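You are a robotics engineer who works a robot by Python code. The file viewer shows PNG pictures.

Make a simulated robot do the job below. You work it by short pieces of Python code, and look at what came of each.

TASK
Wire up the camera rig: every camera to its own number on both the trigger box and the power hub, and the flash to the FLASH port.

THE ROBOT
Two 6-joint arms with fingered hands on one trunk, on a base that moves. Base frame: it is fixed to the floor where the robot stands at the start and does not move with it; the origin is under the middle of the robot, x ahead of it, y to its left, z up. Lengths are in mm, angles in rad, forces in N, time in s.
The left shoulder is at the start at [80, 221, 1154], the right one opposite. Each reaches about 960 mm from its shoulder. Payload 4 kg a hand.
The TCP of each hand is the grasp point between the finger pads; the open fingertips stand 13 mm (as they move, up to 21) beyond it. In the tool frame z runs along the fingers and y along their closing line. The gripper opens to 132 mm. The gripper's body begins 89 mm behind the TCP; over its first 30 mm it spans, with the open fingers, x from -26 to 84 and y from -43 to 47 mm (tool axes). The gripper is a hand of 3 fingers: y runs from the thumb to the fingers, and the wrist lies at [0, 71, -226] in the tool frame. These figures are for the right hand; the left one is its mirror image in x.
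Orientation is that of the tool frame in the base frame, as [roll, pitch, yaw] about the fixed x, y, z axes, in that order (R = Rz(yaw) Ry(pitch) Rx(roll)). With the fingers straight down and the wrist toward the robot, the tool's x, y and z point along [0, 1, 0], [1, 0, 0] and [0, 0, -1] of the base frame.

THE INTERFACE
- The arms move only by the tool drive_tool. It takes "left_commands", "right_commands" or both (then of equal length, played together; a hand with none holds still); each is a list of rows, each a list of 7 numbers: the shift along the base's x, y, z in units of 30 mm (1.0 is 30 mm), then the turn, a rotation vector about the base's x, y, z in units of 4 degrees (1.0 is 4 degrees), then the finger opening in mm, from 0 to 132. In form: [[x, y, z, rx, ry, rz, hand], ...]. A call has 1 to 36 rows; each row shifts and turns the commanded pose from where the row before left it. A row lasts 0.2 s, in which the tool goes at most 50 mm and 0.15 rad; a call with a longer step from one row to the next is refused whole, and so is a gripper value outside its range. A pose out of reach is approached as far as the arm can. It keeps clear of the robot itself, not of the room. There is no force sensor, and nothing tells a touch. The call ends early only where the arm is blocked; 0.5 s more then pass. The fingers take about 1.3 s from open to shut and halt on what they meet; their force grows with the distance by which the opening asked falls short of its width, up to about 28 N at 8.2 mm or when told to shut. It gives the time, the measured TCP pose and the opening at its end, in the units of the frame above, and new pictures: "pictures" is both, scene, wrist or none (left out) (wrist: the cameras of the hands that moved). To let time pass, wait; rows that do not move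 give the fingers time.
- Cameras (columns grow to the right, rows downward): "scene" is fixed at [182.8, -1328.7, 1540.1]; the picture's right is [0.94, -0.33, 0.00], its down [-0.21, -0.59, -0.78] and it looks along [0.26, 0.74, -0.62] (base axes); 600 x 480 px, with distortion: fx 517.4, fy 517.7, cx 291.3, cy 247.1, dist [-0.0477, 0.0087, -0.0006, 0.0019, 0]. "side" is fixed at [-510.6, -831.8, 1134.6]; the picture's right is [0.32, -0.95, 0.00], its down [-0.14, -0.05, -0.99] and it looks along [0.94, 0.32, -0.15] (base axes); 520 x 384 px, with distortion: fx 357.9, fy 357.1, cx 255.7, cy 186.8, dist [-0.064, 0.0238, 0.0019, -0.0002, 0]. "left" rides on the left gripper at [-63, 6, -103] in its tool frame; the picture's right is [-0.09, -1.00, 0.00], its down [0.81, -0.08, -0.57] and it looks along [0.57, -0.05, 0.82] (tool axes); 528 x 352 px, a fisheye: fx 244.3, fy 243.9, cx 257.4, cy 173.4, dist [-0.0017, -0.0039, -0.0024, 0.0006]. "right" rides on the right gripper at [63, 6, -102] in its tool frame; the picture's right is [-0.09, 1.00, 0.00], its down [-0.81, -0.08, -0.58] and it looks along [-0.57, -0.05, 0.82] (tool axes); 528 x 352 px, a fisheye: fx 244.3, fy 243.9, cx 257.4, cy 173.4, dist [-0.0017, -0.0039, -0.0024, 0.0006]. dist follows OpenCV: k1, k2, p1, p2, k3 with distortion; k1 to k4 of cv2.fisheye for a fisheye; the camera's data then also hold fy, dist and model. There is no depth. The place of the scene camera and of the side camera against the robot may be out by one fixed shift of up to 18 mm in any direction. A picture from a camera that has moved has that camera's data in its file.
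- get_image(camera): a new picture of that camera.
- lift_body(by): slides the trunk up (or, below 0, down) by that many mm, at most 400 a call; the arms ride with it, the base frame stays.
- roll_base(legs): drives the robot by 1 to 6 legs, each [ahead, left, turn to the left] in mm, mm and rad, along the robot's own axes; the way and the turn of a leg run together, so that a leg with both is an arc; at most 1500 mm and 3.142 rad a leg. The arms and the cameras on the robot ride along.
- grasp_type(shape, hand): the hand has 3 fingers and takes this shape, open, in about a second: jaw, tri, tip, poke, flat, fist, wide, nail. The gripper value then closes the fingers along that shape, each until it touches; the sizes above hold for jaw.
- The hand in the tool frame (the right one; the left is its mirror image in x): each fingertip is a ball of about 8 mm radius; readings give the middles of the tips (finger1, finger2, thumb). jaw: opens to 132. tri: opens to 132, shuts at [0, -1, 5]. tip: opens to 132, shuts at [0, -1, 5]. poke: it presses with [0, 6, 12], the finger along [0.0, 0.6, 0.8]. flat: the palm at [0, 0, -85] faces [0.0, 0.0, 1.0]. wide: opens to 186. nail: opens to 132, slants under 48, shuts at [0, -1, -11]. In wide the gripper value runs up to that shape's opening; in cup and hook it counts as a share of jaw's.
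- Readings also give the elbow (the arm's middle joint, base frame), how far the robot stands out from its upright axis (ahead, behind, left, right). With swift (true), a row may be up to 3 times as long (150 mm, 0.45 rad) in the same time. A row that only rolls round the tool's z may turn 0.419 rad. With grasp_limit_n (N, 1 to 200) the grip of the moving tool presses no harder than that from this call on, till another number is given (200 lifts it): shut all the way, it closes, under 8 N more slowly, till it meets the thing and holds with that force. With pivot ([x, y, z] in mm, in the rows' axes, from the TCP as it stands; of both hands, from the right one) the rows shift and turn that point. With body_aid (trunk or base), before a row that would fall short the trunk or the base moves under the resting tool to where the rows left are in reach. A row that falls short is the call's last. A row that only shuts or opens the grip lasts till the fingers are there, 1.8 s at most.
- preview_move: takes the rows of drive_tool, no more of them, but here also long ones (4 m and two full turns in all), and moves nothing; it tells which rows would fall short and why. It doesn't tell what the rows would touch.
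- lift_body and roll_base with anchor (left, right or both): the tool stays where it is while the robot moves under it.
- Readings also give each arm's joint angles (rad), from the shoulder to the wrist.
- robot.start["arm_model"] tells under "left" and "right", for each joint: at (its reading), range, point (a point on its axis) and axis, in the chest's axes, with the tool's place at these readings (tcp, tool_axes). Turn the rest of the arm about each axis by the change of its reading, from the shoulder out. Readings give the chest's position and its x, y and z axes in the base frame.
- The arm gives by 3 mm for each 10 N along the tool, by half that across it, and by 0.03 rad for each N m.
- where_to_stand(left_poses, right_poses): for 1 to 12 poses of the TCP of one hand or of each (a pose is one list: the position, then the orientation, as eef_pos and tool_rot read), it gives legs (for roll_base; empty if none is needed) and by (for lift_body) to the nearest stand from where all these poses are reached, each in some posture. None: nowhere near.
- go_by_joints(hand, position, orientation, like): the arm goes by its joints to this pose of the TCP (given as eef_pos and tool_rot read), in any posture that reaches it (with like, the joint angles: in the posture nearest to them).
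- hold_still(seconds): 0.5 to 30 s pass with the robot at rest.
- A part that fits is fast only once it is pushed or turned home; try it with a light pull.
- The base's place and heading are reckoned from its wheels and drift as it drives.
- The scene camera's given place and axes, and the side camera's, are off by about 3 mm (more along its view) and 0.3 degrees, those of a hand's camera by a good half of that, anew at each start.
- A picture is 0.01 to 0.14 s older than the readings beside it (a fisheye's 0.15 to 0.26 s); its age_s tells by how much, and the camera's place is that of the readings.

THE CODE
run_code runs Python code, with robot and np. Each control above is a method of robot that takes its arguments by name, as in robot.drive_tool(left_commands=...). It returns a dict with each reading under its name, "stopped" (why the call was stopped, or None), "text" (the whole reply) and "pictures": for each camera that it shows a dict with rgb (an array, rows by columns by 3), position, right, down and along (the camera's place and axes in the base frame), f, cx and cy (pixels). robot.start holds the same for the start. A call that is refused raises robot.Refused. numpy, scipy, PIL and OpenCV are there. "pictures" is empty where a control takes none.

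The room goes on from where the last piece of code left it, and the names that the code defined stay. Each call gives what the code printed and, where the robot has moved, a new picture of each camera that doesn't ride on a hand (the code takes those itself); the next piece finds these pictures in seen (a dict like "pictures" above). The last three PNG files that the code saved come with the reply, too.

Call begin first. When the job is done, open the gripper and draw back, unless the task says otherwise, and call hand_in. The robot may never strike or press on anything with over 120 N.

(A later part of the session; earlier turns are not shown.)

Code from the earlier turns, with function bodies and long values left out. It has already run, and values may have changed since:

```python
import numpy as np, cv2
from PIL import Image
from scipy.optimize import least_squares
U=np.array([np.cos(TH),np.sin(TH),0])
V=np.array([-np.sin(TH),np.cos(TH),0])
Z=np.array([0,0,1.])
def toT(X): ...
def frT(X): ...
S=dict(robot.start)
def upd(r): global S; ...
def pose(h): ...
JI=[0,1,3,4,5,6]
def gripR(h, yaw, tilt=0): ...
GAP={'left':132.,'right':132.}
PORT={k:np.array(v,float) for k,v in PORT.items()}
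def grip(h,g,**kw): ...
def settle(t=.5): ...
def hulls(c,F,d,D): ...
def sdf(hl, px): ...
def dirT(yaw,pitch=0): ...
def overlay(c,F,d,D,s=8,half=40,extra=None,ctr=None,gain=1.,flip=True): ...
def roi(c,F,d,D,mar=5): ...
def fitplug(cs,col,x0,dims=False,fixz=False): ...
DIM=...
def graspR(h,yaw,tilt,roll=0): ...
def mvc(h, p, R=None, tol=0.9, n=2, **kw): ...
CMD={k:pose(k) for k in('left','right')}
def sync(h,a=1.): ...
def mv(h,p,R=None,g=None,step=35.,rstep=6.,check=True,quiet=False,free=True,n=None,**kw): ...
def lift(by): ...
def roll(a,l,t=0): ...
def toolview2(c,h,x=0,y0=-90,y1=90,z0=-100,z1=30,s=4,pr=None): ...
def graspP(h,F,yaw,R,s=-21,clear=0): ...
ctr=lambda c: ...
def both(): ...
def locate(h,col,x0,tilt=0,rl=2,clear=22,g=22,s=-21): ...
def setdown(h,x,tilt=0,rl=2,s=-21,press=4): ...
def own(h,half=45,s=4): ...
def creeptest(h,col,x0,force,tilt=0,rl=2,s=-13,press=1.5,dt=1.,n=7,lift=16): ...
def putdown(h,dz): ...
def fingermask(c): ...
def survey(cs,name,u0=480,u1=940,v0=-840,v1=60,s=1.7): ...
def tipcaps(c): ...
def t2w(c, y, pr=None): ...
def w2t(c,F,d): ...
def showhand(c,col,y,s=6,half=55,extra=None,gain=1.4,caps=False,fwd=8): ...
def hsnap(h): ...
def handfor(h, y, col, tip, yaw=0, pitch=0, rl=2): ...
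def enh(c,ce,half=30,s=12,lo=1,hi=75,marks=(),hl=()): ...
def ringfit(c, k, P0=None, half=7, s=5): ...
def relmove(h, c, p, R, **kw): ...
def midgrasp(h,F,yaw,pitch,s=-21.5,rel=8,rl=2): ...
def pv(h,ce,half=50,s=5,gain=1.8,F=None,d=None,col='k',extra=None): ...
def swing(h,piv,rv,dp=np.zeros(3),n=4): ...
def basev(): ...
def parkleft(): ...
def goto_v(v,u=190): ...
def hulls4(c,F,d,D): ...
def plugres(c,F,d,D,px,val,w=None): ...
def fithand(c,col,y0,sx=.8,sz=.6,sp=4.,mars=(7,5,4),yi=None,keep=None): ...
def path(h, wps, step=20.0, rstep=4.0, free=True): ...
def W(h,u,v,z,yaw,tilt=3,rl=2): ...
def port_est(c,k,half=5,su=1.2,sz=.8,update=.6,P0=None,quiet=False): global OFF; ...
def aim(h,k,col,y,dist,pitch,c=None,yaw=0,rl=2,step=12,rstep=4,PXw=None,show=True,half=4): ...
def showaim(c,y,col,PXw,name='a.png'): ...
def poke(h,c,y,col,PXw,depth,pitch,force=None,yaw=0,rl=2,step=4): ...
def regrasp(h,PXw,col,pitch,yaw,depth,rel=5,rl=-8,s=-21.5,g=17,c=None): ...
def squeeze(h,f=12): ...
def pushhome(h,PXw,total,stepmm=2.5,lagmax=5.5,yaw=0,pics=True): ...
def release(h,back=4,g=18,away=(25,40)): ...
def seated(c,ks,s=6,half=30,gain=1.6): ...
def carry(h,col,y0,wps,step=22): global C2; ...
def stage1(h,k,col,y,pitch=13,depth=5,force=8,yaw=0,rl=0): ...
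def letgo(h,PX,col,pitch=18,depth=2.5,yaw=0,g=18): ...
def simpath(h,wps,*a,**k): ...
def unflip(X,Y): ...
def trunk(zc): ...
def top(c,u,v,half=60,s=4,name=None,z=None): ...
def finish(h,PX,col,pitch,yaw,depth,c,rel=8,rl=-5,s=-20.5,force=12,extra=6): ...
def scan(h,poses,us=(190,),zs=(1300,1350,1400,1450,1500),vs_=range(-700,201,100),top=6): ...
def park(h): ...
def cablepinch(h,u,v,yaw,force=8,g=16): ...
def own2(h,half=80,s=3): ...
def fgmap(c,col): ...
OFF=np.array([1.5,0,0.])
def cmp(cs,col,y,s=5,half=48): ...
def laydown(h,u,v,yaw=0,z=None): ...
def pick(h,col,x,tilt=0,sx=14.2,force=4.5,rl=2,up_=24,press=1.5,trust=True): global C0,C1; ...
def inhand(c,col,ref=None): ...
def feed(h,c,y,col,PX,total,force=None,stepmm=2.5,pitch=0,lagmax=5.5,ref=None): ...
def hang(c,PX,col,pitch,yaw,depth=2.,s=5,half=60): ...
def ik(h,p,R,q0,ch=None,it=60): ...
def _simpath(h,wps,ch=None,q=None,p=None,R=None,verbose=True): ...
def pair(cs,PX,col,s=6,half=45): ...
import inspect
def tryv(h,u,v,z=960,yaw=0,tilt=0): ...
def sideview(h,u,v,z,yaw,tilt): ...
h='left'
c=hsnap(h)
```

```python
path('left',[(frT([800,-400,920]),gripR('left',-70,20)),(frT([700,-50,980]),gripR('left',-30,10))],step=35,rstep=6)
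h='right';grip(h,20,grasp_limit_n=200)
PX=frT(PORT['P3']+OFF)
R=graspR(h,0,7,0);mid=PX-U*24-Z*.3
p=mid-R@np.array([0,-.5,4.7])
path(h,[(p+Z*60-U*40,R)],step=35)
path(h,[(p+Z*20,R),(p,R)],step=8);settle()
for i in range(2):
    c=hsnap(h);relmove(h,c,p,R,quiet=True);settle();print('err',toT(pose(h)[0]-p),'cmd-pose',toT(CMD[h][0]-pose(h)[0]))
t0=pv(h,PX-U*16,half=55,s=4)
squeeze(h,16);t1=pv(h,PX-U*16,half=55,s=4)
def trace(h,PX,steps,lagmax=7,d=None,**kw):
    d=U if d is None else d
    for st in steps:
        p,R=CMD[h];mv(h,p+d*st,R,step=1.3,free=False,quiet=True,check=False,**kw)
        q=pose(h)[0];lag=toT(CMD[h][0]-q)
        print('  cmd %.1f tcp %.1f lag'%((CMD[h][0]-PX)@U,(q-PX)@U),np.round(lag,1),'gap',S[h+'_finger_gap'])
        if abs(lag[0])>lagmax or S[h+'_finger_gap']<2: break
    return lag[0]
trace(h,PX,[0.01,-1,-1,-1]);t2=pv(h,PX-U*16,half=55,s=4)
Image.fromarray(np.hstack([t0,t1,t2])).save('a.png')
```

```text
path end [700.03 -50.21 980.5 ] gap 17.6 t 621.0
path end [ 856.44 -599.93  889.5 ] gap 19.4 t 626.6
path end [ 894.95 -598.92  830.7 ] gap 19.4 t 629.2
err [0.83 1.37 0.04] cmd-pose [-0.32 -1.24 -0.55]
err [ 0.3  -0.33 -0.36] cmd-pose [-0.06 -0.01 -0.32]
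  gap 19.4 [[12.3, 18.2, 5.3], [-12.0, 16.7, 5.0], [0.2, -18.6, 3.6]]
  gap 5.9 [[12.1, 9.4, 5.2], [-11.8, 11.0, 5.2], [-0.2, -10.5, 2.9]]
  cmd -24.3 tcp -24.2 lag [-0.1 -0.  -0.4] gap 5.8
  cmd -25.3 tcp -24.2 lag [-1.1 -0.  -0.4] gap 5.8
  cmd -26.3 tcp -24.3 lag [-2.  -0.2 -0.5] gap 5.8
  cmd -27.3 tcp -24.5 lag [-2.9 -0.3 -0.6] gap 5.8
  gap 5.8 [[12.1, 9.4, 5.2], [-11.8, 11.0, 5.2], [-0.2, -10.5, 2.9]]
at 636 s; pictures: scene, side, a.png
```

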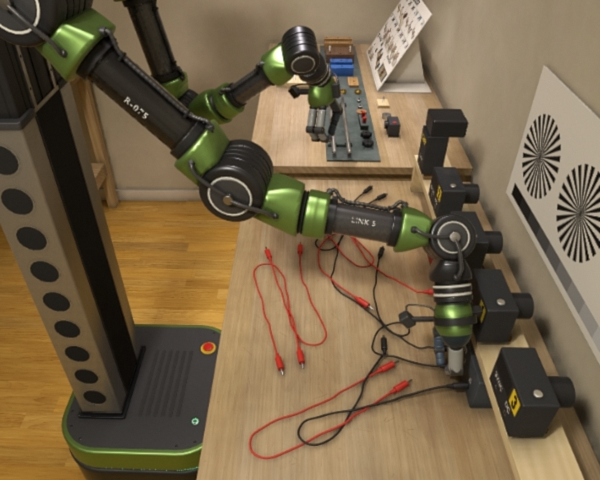

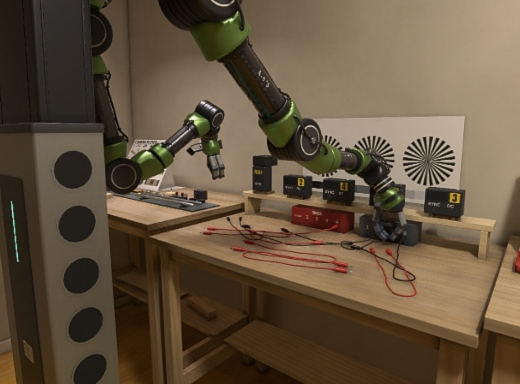

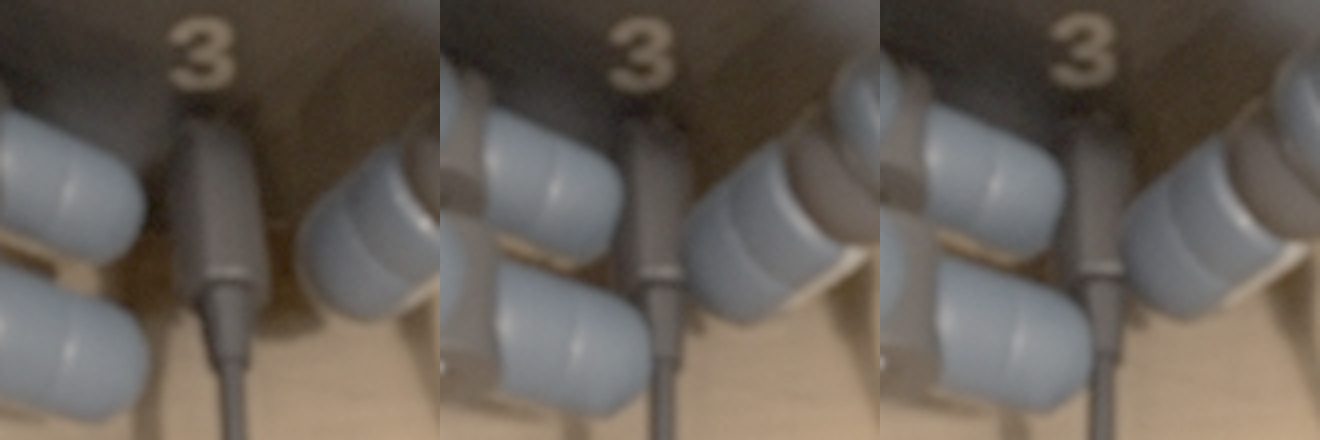

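```python
trace(h,PX,[1.5,1.5])
for shp in('tip','tri','poke','nail'):
    upd(robot.grasp_type(shape=shp,hand='left'));GAP['left']=132
    grip('left',10);a=S['left_fingertips'];grip('left',0);print(shp,a,S['left_fingertips'],S['left_finger_gap'])
grip('left',22)
```

```text
cmd -25.8 tcp -24.4 lag [-1.4 -0.2 -0.6] gap 5.8
  cmd -24.3 tcp -24.3 lag [-0.1 -0.  -0.4] gap 5.8
tip [[-11.9, 9.0, 4.1], [12.0, 8.7, 3.7], [0.1, -7.5, 0.8]] [[-11.5, 1.0, 2.8], [11.8, 0.8, 2.2], [0.3, 0.3, 0.8]] 0.0
tri [[-11.7, 5.7, 2.9], [13.0, 6.5, 3.0], [-0.6, -5.3, 0.9]] [[-12.0, 0.0, 3.0], [11.5, 1.1, 2.8], [0.7, -1.4, 0.3]] 0.2
poke [[-11.8, 14.2, -21.9], [12.2, 13.9, -21.9], [-0.5, 27.1, -14.0]] [[-11.8, 14.2, -21.9], [12.2, 13.9, -21.9], [-0.5, 27.1, -14.0]] 0.2
nail [[-11.8, 11.6, -11.3], [11.8, 11.4, -10.9], [-0.5, -12.7, -11.7]] [[-12.1, 2.2, -12.8], [11.8, 2.3, -14.4], [0.2, -0.6, -17.5]] 0.2
at 659 s; pictures: scene, side
```

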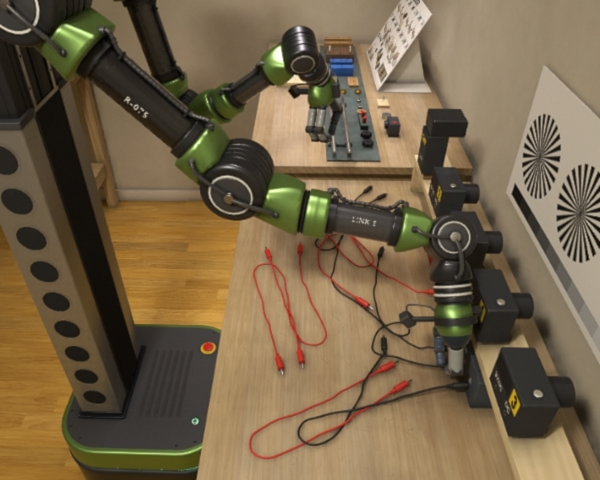

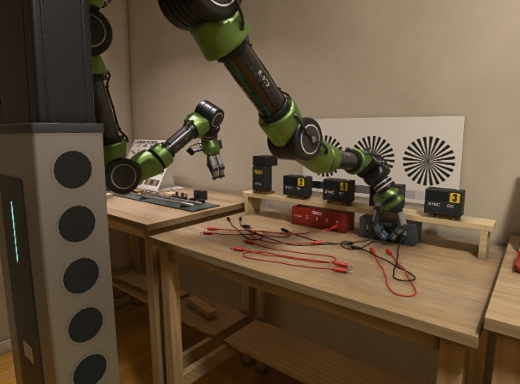

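```python
trace(h,PX,[2,2,1.5,1.5,1.5,1.5,1.5],lagmax=7.5);t2=pv(h,PX-U*16,half=55,s=4)
Image.fromarray(np.hstack([t1,t2])).save('a.png')
```

```text
cmd -22.3 tcp -23.8 lag [ 1.5  0.  -0. ] gap 6.0
  cmd -20.3 tcp -23.6 lag [ 3.3  0.1 -0.2] gap 6.0
  cmd -18.8 tcp -22.6 lag [ 3.8  0.5 -0.4] gap 6.1
  cmd -17.3 tcp -22.0 lag [ 4.7 -0.5 -0.2] gap 6.1
  cmd -15.8 tcp -21.9 lag [ 6.  -0.4 -0. ] gap 6.1
  cmd -14.3 tcp -21.5 lag [ 7.2 -0.4  0.2] gap 6.1
  cmd -12.8 tcp -20.4 lag [ 7.6 -0.5  0.2] gap 6.1
  gap 6.1 [[12.1, 9.4, 5.2], [-12.1, 11.9, 5.3], [-0.2, -10.5, 2.9]]
at 664 s; pictures: scene, side, a.png
```

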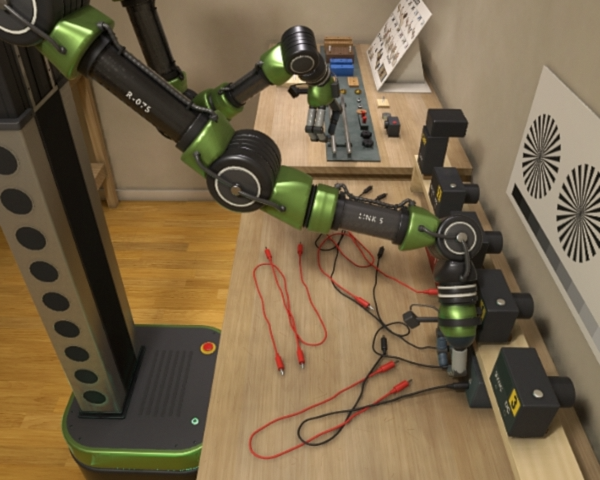

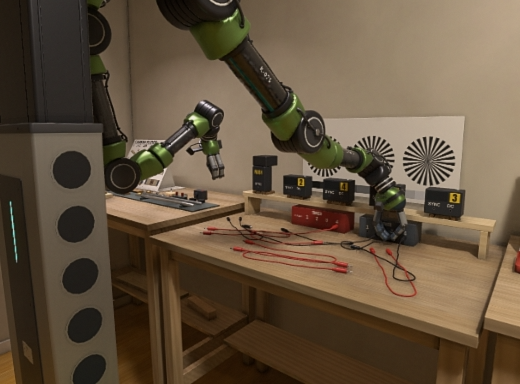

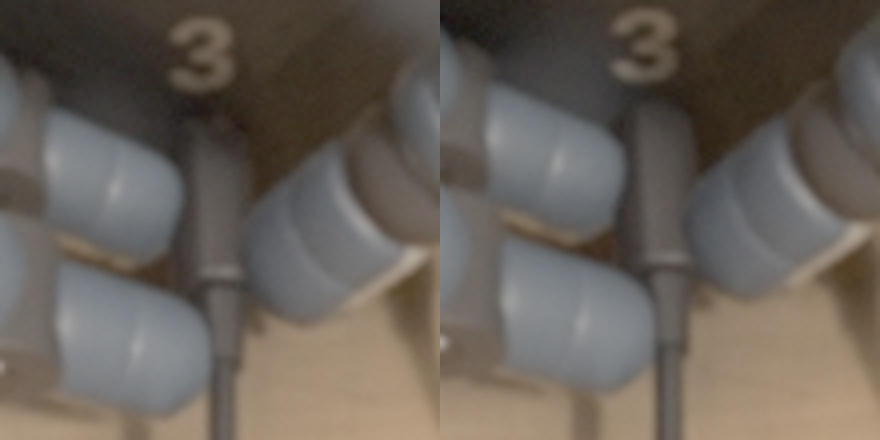

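```python
release(h,back=7,g=20)
mv('right',frT([700,-800,960]),gripR('right',10,10),quiet=True)
hl='left'
path(hl,[(frT([820,-400,900]),gripR(hl,-70,20))],step=35,rstep=6)
mv(hl,frT([842,-480,872]),gripR(hl,-70,22));settle();c=hsnap(hl)
t=seated(c,['P3','P4'],s=8,half=24)
mv(hl,frT([845,-490,890]),gripR(hl,-70,12));settle();c=hsnap(hl)
t+=seated(c,['P3','P2'],s=8,half=24)
Image.fromarray(np.hstack(t)).save('a.png')
Image.fromarray(overlay(c,None,U,DIM['k'],s=8,half=50,gain=1.6,ctr=frT(PORT['P3'])-U*10)).save('b.png')
```

```text
path end [ 875.16 -600.26  868.7 ] gap 21.2 t 668.1
path end [ 820.58 -400.49  900.7 ] gap 21.6 t 673.3
left at [ 841.52 -480.65  871.4 ] err [-0.48 -0.65 -0.6 ] [ 0.26  0.13 -0.05] gap 21.6 t 674.6
Traceback (most recent call last):
  File "code128", line 8, in <module>
    mv(hl,frT([845,-490,890]),gripR(hl,-70,12));settle();c=hsnap(hl)
    ~~^^^^^^^^^^^^^^^^^^^^^^^^^^^^^^^^^^^^^^^^^
  File "code26", line 12, in mv
    if e>0.01: raise Exception('unreachable %s margin %.2f err %.3f q %s'%(h,w,e,q[JI]))
               ^^^^^^^^^^^^^^^^^^^^^^^^^^^^^^^^^^^^^^^^^^^^^^^^^^^^^^^^^^^^^^^^^^^^^^^^^
Exception: unreachable left margin 0.18 err 0.037 q [-0.76  1.07  0.21 -0.71 -0.88 -1.59]
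at 675 s; pictures: scene, side
```

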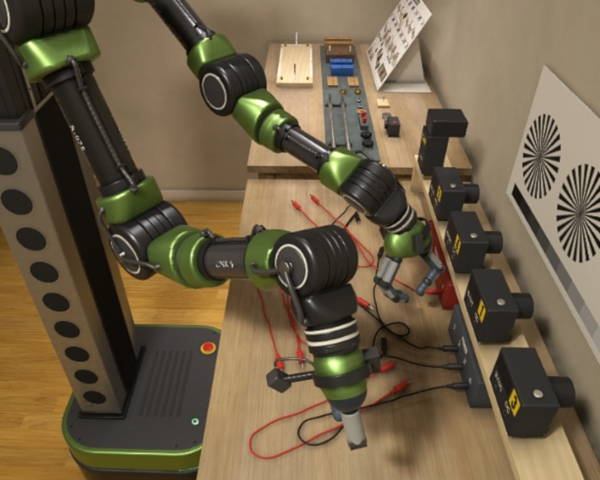

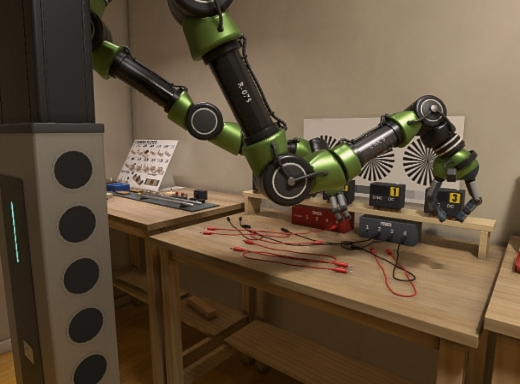

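```python
mv(hl,frT([848,-530,858]),gripR(hl,-70,35));settle();c=hsnap(hl)
t+=seated(c,['P3','P2'],s=8,half=24)
Image.fromarray(np.hstack(t)).save('a.png')
Image.fromarray(overlay(c,None,U,DIM['k'],s=6,half=60,gain=1.6,ctr=frT(PORT['P3'])-U*10)).save('b.png')
```

```text
Traceback (most recent call last):
  File "code129", line 2, in <module>
    mv(hl,frT([848,-530,858]),gripR(hl,-70,35));settle();c=hsnap(hl)
    ~~^^^^^^^^^^^^^^^^^^^^^^^^^^^^^^^^^^^^^^^^^
  File "code26", line 12, in mv
    if e>0.01: raise Exception('unreachable %s margin %.2f err %.3f q %s'%(h,w,e,q[JI]))
               ^^^^^^^^^^^^^^^^^^^^^^^^^^^^^^^^^^^^^^^^^^^^^^^^^^^^^^^^^^^^^^^^^^^^^^^^^
Exception: unreachable left margin 0.18 err 0.010 q [-0.75  0.96  0.21 -0.88 -0.5  -1.17]
at 675 s; pictures: none, as the robot has not moved
```

```python
mv(hl,frT([845,-505,880]),gripR(hl,-65,35));settle();c=hsnap(hl)
t+=seated(c,['P3','P2'],s=8,half=24)
Image.fromarray(np.hstack(t)).save('a.png')
Image.fromarray(overlay(c,None,U,DIM['k'],s=6,half=60,gain=1.6,ctr=frT(PORT['P3'])-U*10)).save('b.png')
```

```text
left at [ 843.95 -504.74  879.9 ] err [-1.05  0.26 -0.1 ] [-0.2  -0.13  0.08] gap 21.6 t 677.0
at 677 s; pictures: scene, side, a.png, b.png
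```

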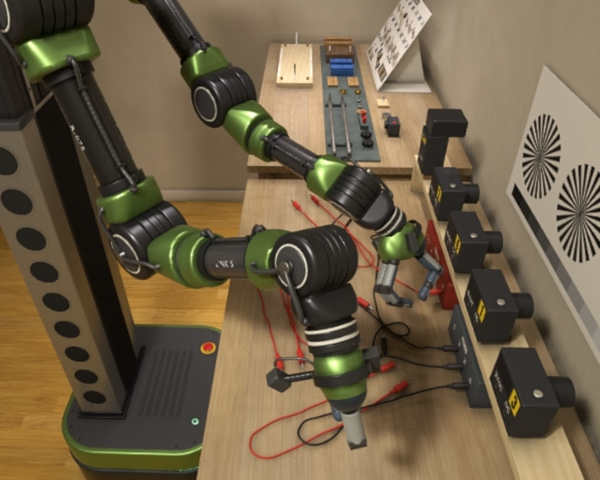

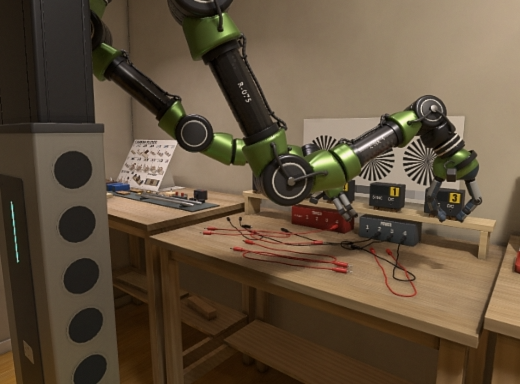

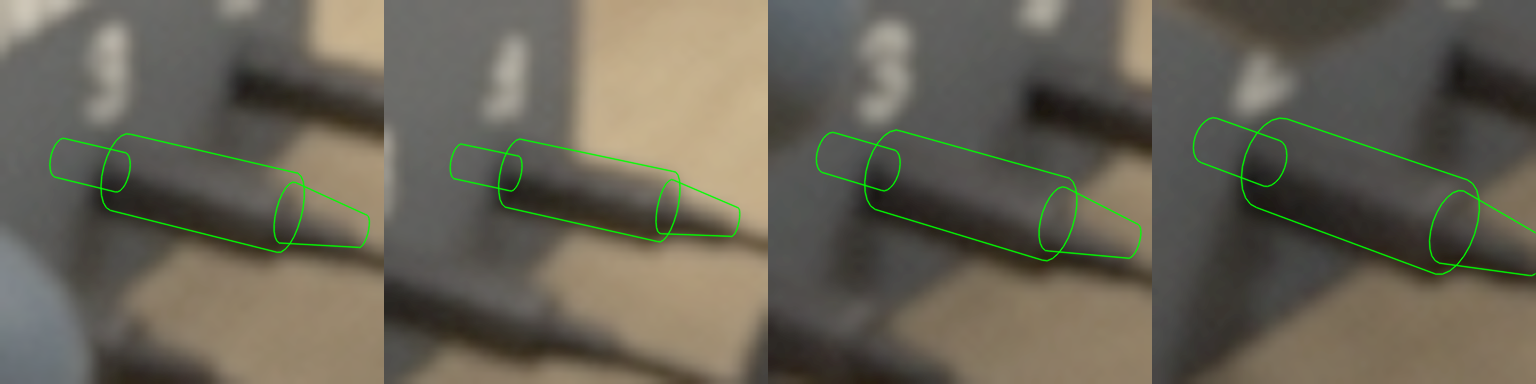

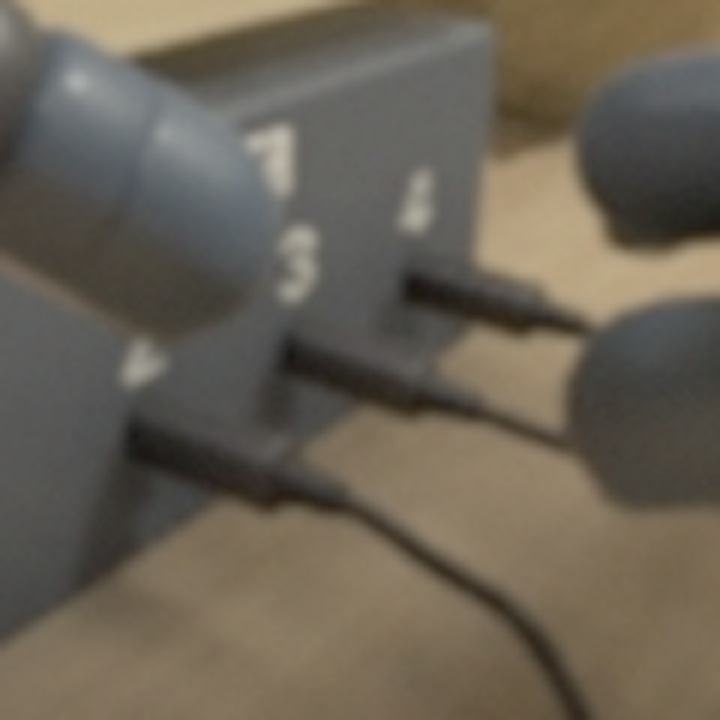

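```python
path('left',[(frT([800,-400,920]),gripR('left',-70,20)),(frT([680,50,990]),gripR('left',-30,10))],step=35,rstep=6)
h='right'
upd(robot.grasp_type(shape='nail',hand='right'));GAP[h]=132
mv(h,frT([800,-640,880]),gripR(h,15,0));settle();c=hsnap(h)
top(c,790,-620,half=110,s=4,name='a.png');
```

```text
path end [681.48  52.   991.  ] gap 21.6 t 682.4
right at [ 800.13 -641.39  879.5 ] err [ 0.13 -1.39 -0.5 ] [-0.13 -0.09 -0.11] gap 131.7 t 685.9
at 686 s; pictures: scene, side, a.png
```

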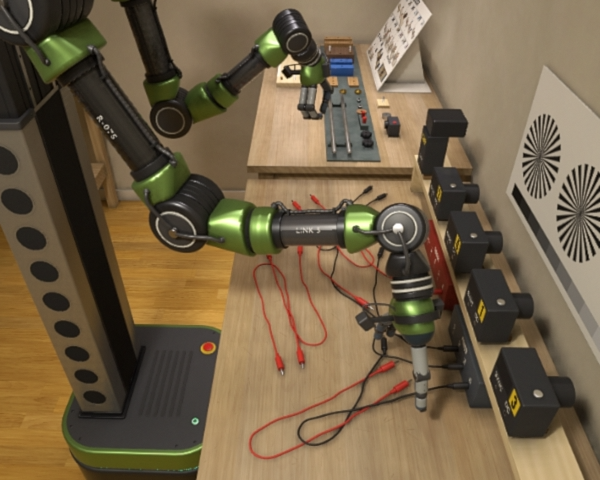

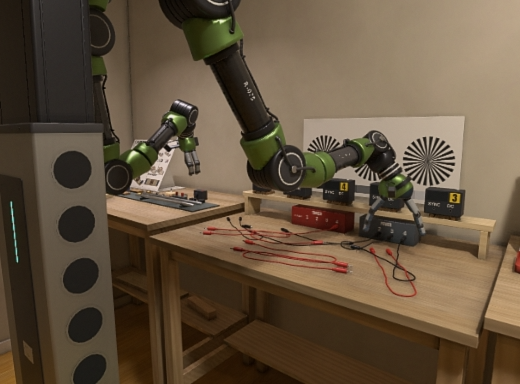

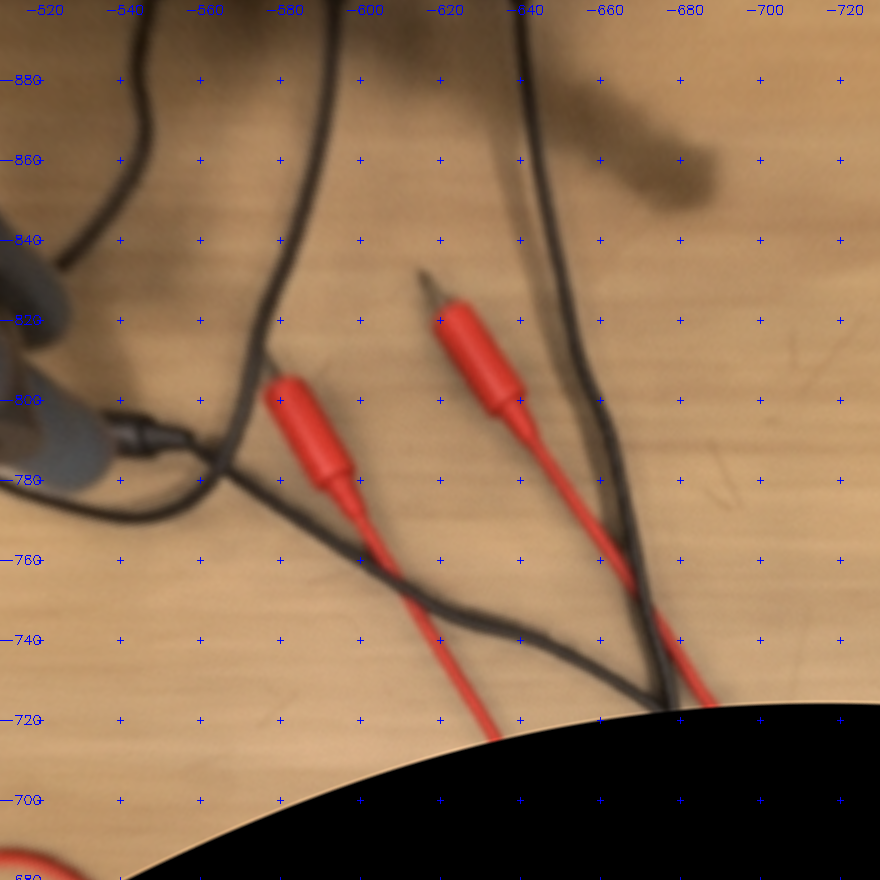

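```python
x,img=locate(h,'r',[822,-622,33],g=18,s=-15)
Image.fromarray(img).save('a.png')
wps=[W(h,815,-600,850,40),W(h,790,-480,850,55),W(h,770,-350,850,55),W(h,790,-340,850,20),W(h,840,-365,845,0,6)]
for i in range(1,6):
    q,w,e=simpath(h,wps[:i],verbose=False);print(i,w,e)
```

```text
plug [ 820.02 -623.14  806.71   33.49    0.  ] 0.15
1 0.5670974132022435 8.444479040968456e-06
2 0.49370364792115007 9.287107149208376e-06
3 0.49370364792115007 9.94517787320036e-06
4 0.3698277841360955 1.5888167447184097e-05
5 0.31696407941359017 2.3044567111313413e-05
at 688 s; pictures: scene, side, a.png
```

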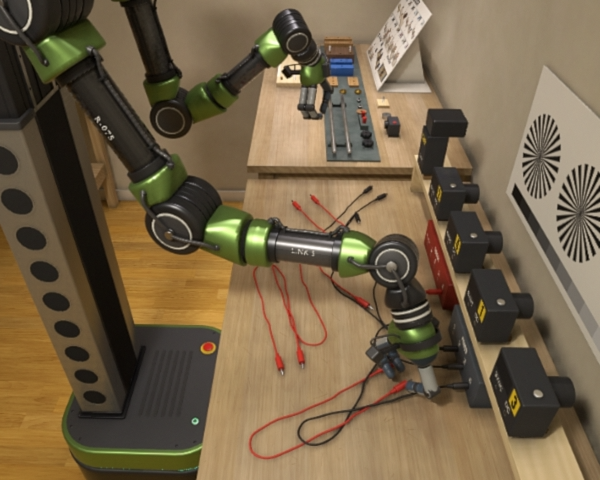

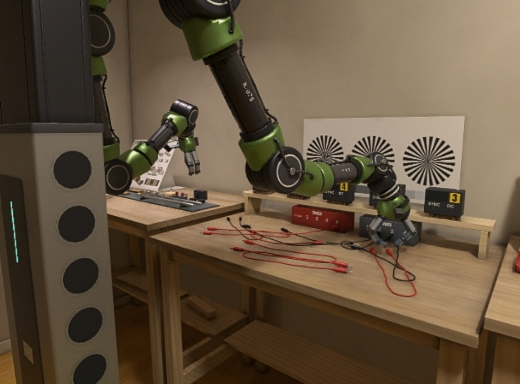

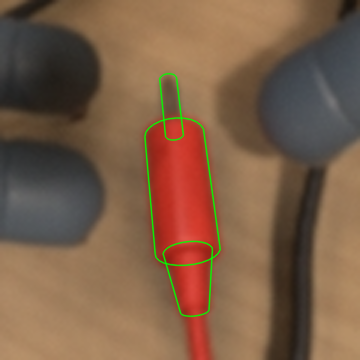

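```python
y=pick(h,'r',x)
```

```text
right at [ 808.14 -631.44  800.4 ] err [ 0.95 -1.06  4.02] [ 0.06 -0.03 -0.14] gap 17.5 t 690.1
[[12.1, 16.8, -10.8], [-11.9, 15.9, -11.0], [-0.2, -18.2, -11.5]]
before closing [-14.71   0.94  -7.66   0.71   0.12] 0.16
in hand [-15.17   0.54  -8.69  -0.21  -1.67] 0.20 7.3
at 693 s; pictures: scene, side, a.png
```

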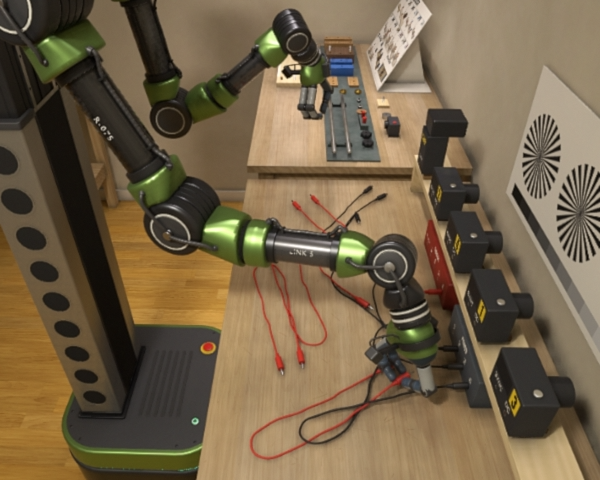

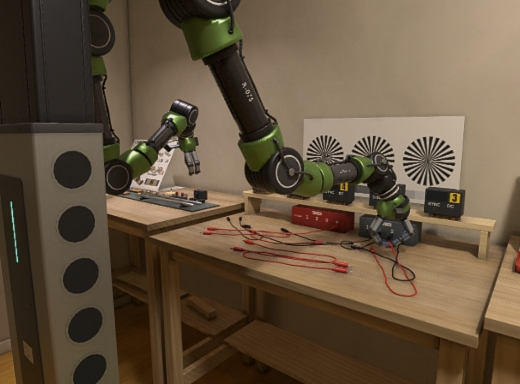

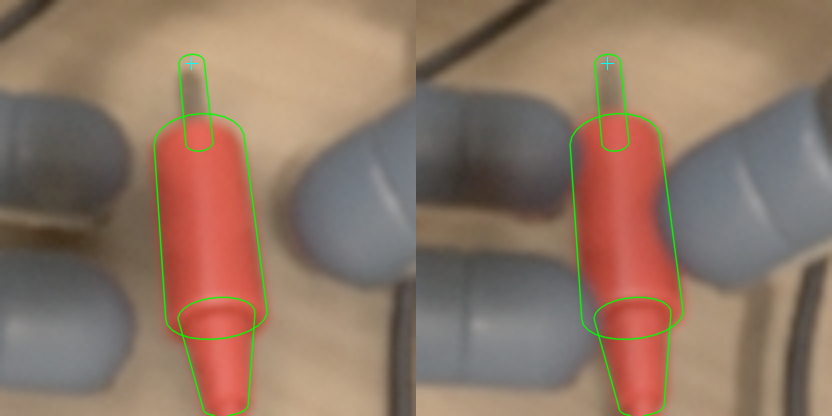

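```python
y0=np.array([-14.71,0.94,-7.66,0.71,0.12]);REF=(C0,y0)
path(h,wps,step=20);settle();c=hsnap(h);y=inhand(c,'r',REF)
P,sc=port_est(c,'T3',half=7)
Image.fromarray(showhand(c,'r',y,s=4,half=80,gain=1.5,extra=[P],fwd=30)).save('a.png')
```

```text
path end [ 839.   -364.51  845.1 ] gap 7.1 t 699.8
in hand [-15.35   0.7   -8.12   0.72  -1.1 ] 0.36 gap 7.1
port T3 [ 922.02 -370.52  826.19] score 0.68 shift [ 1.49 -1.48  0.89]
at 700 s; pictures: scene, side, a.png
```

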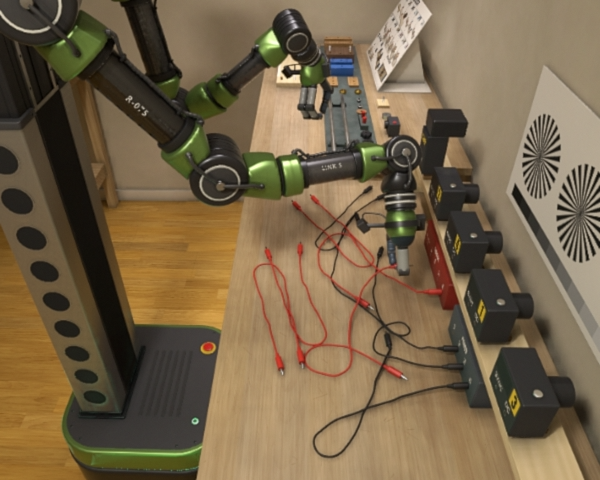

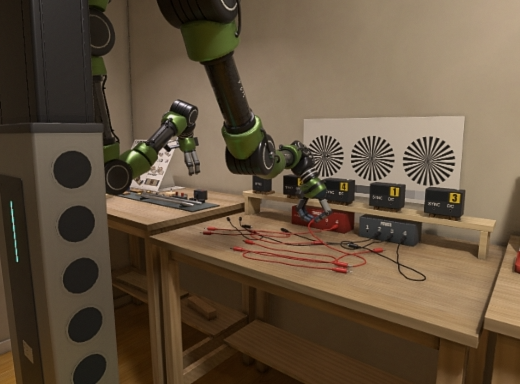

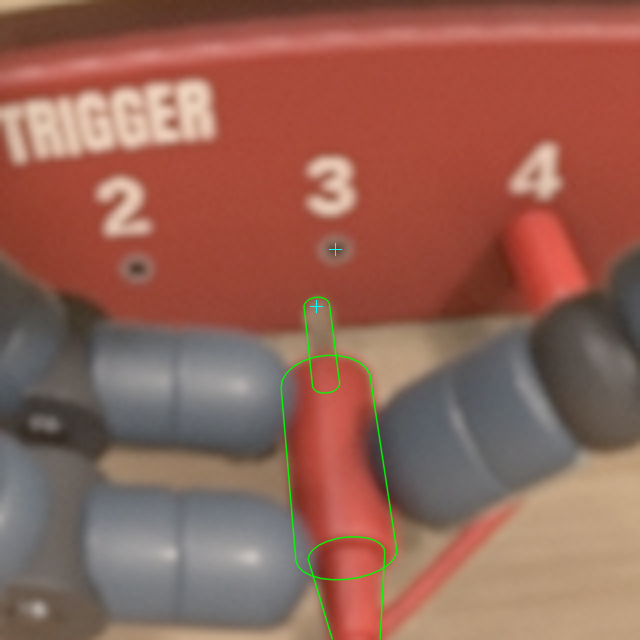

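```python
y=np.array([-15.,.6,-7.9,.5,-.3])
c,PX=aim(h,'T3','r',y,20,7,c=c,rl=0)
c,PX=aim(h,'T3','r',y,8,7,c=c,PXw=PX,rl=0)
showaim(c,y,'r',PX)
```

```text
port T3 [ 922.17 -369.75  825.81] score 0.73 shift [0.75 0.17 0.51]
  tip to port: along 19.7, left -1.2, up 1.1 gap 7.1
port T3 [ 922.02 -370.63  825.39] score 0.49 shift [ 0.15 -0.81  0.09]
  tip to port: along 7.7, left -0.3, up 0.1 gap 7.1
at 704 s; pictures: scene, side, a.png
```

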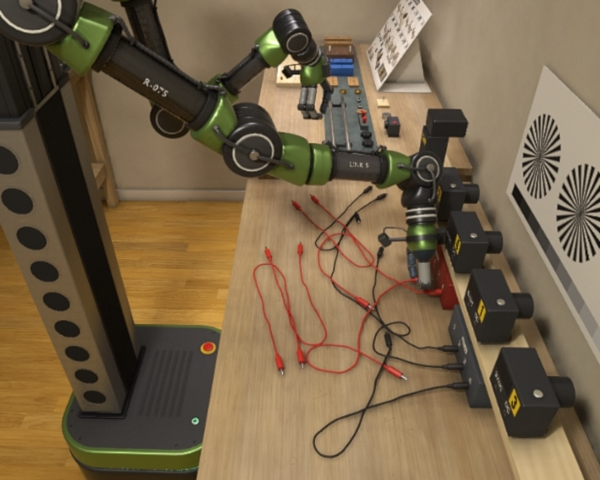

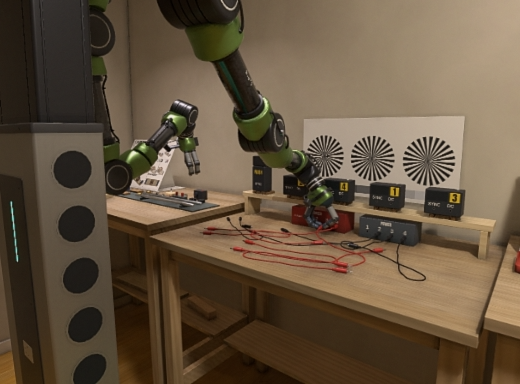

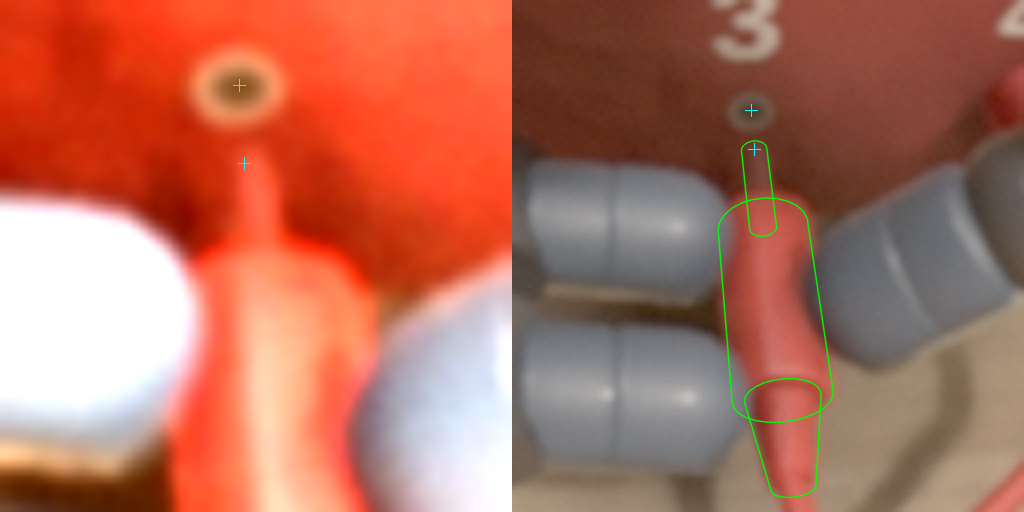

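```python
y[1]=.1
c=poke(h,c,y,'r',PX,4,7,rl=0)
t=[showhand(c,'r',y,s=3,half=52,gain=1.7,extra=[PX])]
c,tiles=feed(h,c,y,'r',PX,3,stepmm=1.5,pitch=2,lagmax=2.5)
Image.fromarray(np.hstack(t+tiles)).save('a.png')
```

```text
right at [ 896.98 -369.85  815.7 ] err [0.19 1.35 0.72] [ 0.09 -0.09  0.03] gap 7.3 t 705.4
  model tip rel. port [ 3.13 -0.13  1.18] [[12.2, 10.3, -10.7], [-11.5, 12.0, -11.2], [0.3, -11.9, -12.2]]
  feed: model depth 5.9 lag -1.7 gap 6.6
  feed: model depth 6.5 lag -0.8 gap 6.5
at 707 s; pictures: scene, side, a.png
```

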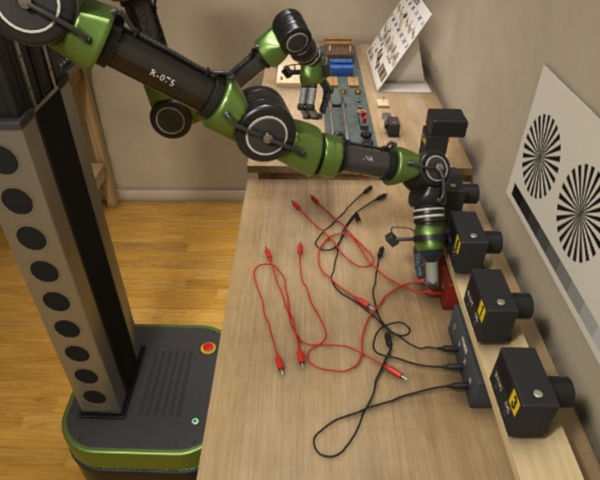

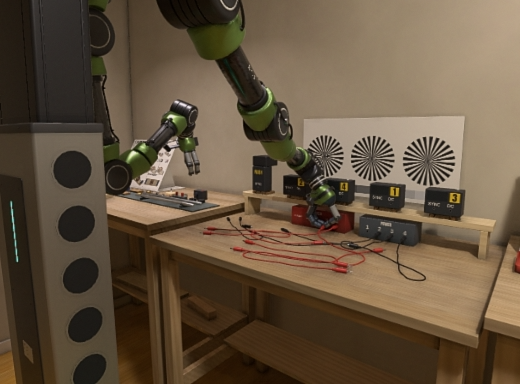

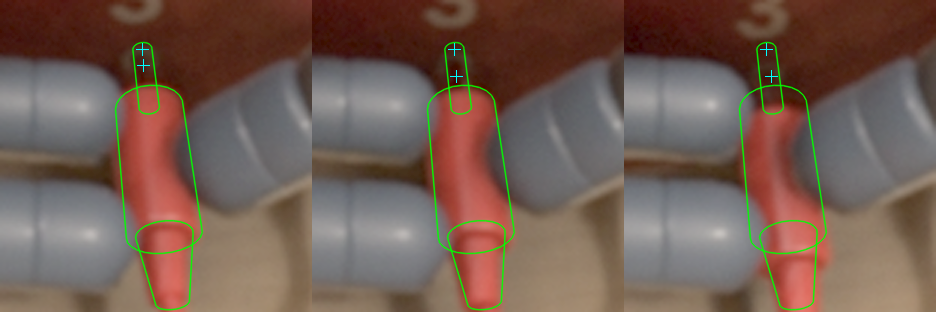

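```python
c,img=letgo(h,PX,'r',pitch=8,depth=3.5)
Image.fromarray(np.hstack([hang(c,PX,'r',8,0,3.5,s=4),hang(c,PX,'r',15,0,3.,s=4)])).save('a.png')
```

```text
at 710 s; pictures: scene, side, a.png
```

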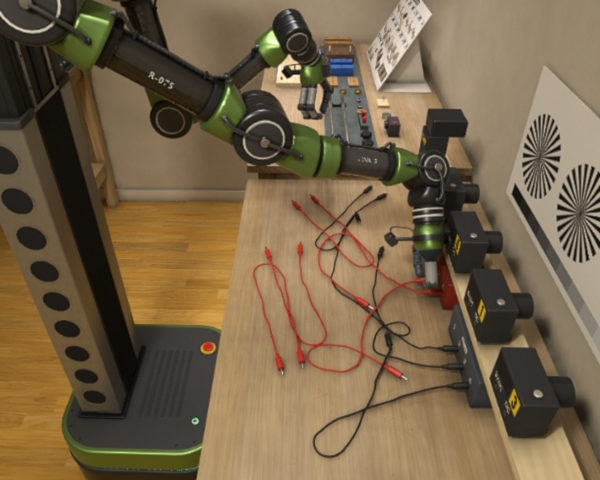

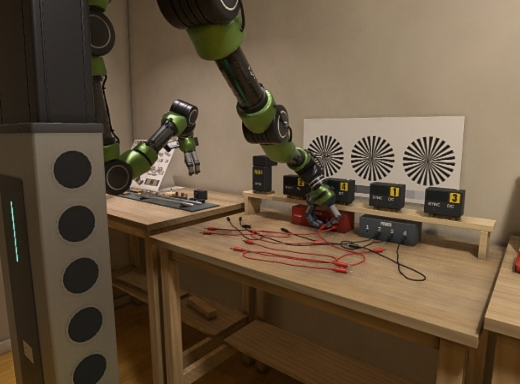

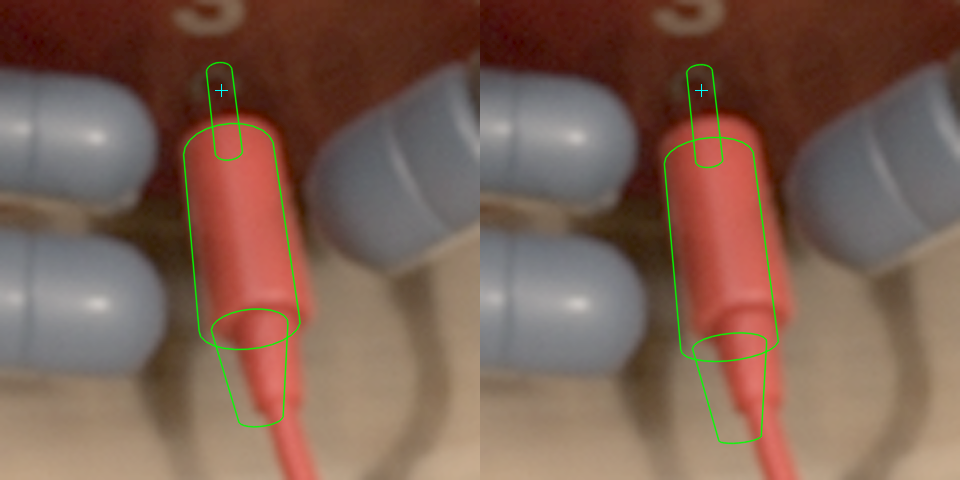

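```python
c,t0=regrasp(h,PX,'r',5,3.5,4.,rel=6,rl=-3,s=-20.5,g=17,c=c)
squeeze(h,12);t1=pv(h,PX-U*16,half=55,s=4)
swing(h,PX,V*3-Z*3.5,U*1.,n=2)
trace(h,PX,[2.5]*5+[2]*4,lagmax=6.5)
settle();c=hsnap(h);t2=overlay(c,PX,U,DIM['r'],s=4,half=55,gain=1.7)
Image.fromarray(np.hstack([t0,t1,t2])).save('a.png')
```

```text
plug in tool [-20.96  -0.33  -8.85  -0.37   5.9 ]
  gap 6.2 [[11.3, 9.9, -11.5], [-12.5, 12.0, -11.0], [-0.1, -10.3, -13.8]]
swing err [-0.47  0.3  -0.91] 6.2
  cmd -26.5 tcp -28.3 lag [ 1.8 -0.5  0.8] gap 6.0
  cmd -24.0 tcp -25.6 lag [ 1.6 -0.8  1.6] gap 6.0
  cmd -21.5 tcp -24.4 lag [ 2.9 -0.4  1.5] gap 6.5
  cmd -19.0 tcp -22.8 lag [ 3.8 -1.6  1.3] gap 6.6
  cmd -16.5 tcp -22.4 lag [ 5.8 -1.8  1.3] gap 6.8
  cmd -14.5 tcp -21.9 lag [ 7.3 -1.   1.7] gap 6.8
at 721 s; pictures: scene, side, a.png
```

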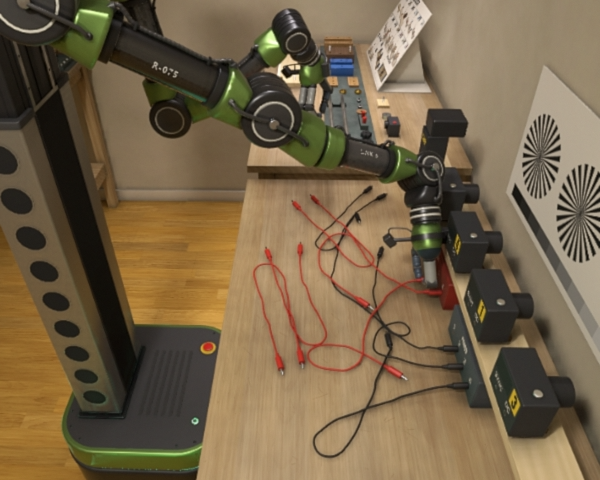

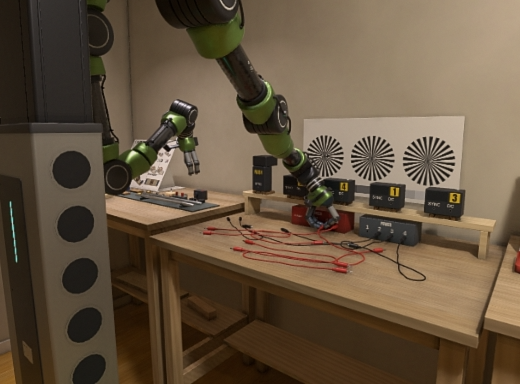

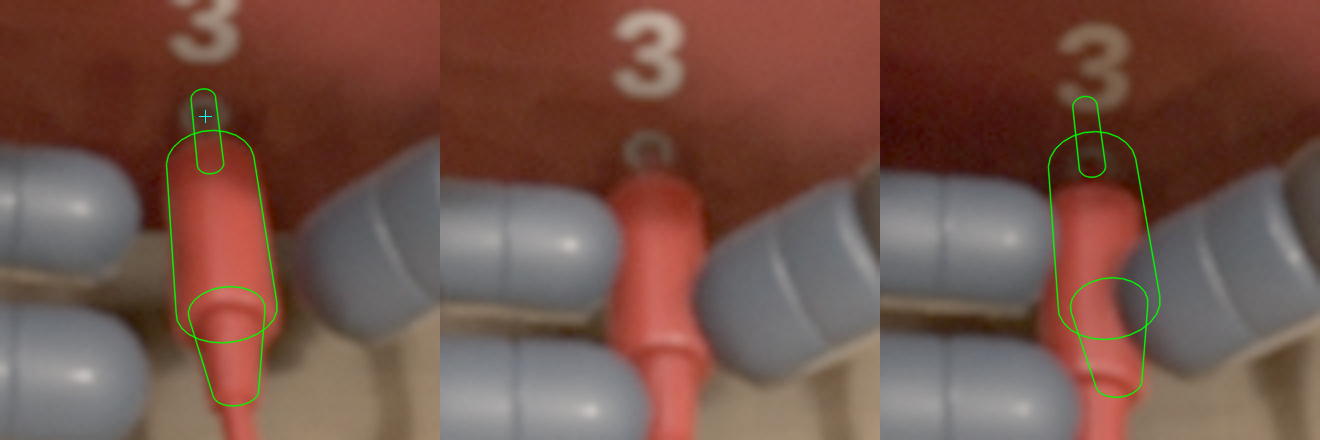

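```python
p,R=CMD[h];mv(h,p-U*7,R,step=4,free=False,quiet=True);grip(h,20,grasp_limit_n=200);settle();ca=hsnap(h)
p,R=CMD[h];path(h,[(p-U*4+Z*14,R),(p-U*20+Z*30,R)],step=10)
mv(h,frT([868,-400,856]),gripR(h,35,35),quiet=True);settle();cb=hsnap(h)
def fithang(cs,PX,col,x0=(4,0,6)):
    # depth,yaw,pitch about the mouth, plus small image offsets
    D=DIM[col];x=np.array(list(x0)+[0,0],float)
    def un(x): d=dirT(x[1],x[2]);return PX+V*x[3]+Z*x[4]-d*(D['Lp']-x[0]),d
    for mar in(8,5,4):
        F,d=un(x);pxs=[];vals=[]
        for c in cs:
            px=roi(c,F,d,D,mar);ok=np.min([sdf(k,px) for k in tipcaps(c)],0)>1.5;px=px[ok];pxs.append(px);vals.append(fgmap(c,col)[px[:,1],px[:,0]])
        def res(x):
            F,d=un(x);return np.concatenate([plugres(c,F,d,D,p,v) for c,p,v in zip(cs,pxs,vals)]+[x[3:]*1.5])
        s=least_squares(res,x,max_nfev=25,jac=lambda x:np.stack([(res(x+np.eye(5)[i]*.1)-res(x-np.eye(5)[i]*.1))/.2 for i in range(5)],1));x=s.x
    print('hang depth,yaw,pitch,dv,dz',x,'%.2f'%np.sqrt(np.mean(s.fun**2)))
    return x,un(x)
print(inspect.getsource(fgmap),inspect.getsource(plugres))
xh,(F,d)=fithang([ca,cb],PX,'r')
Image.fromarray(np.hstack([overlay(k,F,d,DIM['r'],s=5,half=55,gain=1.6,extra=[PX]) for k in(ca,cb)])).save('a.png')
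```

```text
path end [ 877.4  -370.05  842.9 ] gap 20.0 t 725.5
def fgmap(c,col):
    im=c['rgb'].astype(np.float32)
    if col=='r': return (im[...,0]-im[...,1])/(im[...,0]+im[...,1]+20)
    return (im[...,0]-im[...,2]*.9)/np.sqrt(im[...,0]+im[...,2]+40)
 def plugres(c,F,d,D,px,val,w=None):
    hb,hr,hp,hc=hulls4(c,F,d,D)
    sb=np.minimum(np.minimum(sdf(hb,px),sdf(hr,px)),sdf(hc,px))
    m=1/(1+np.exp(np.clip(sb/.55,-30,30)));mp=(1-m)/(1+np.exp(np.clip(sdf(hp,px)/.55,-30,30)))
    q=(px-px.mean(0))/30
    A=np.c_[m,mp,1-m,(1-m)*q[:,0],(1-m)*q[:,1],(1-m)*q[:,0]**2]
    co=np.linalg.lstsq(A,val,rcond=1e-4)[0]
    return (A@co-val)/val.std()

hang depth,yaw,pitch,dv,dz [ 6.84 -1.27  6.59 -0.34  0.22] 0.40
at 729 s; pictures: scene, side, a.png
```

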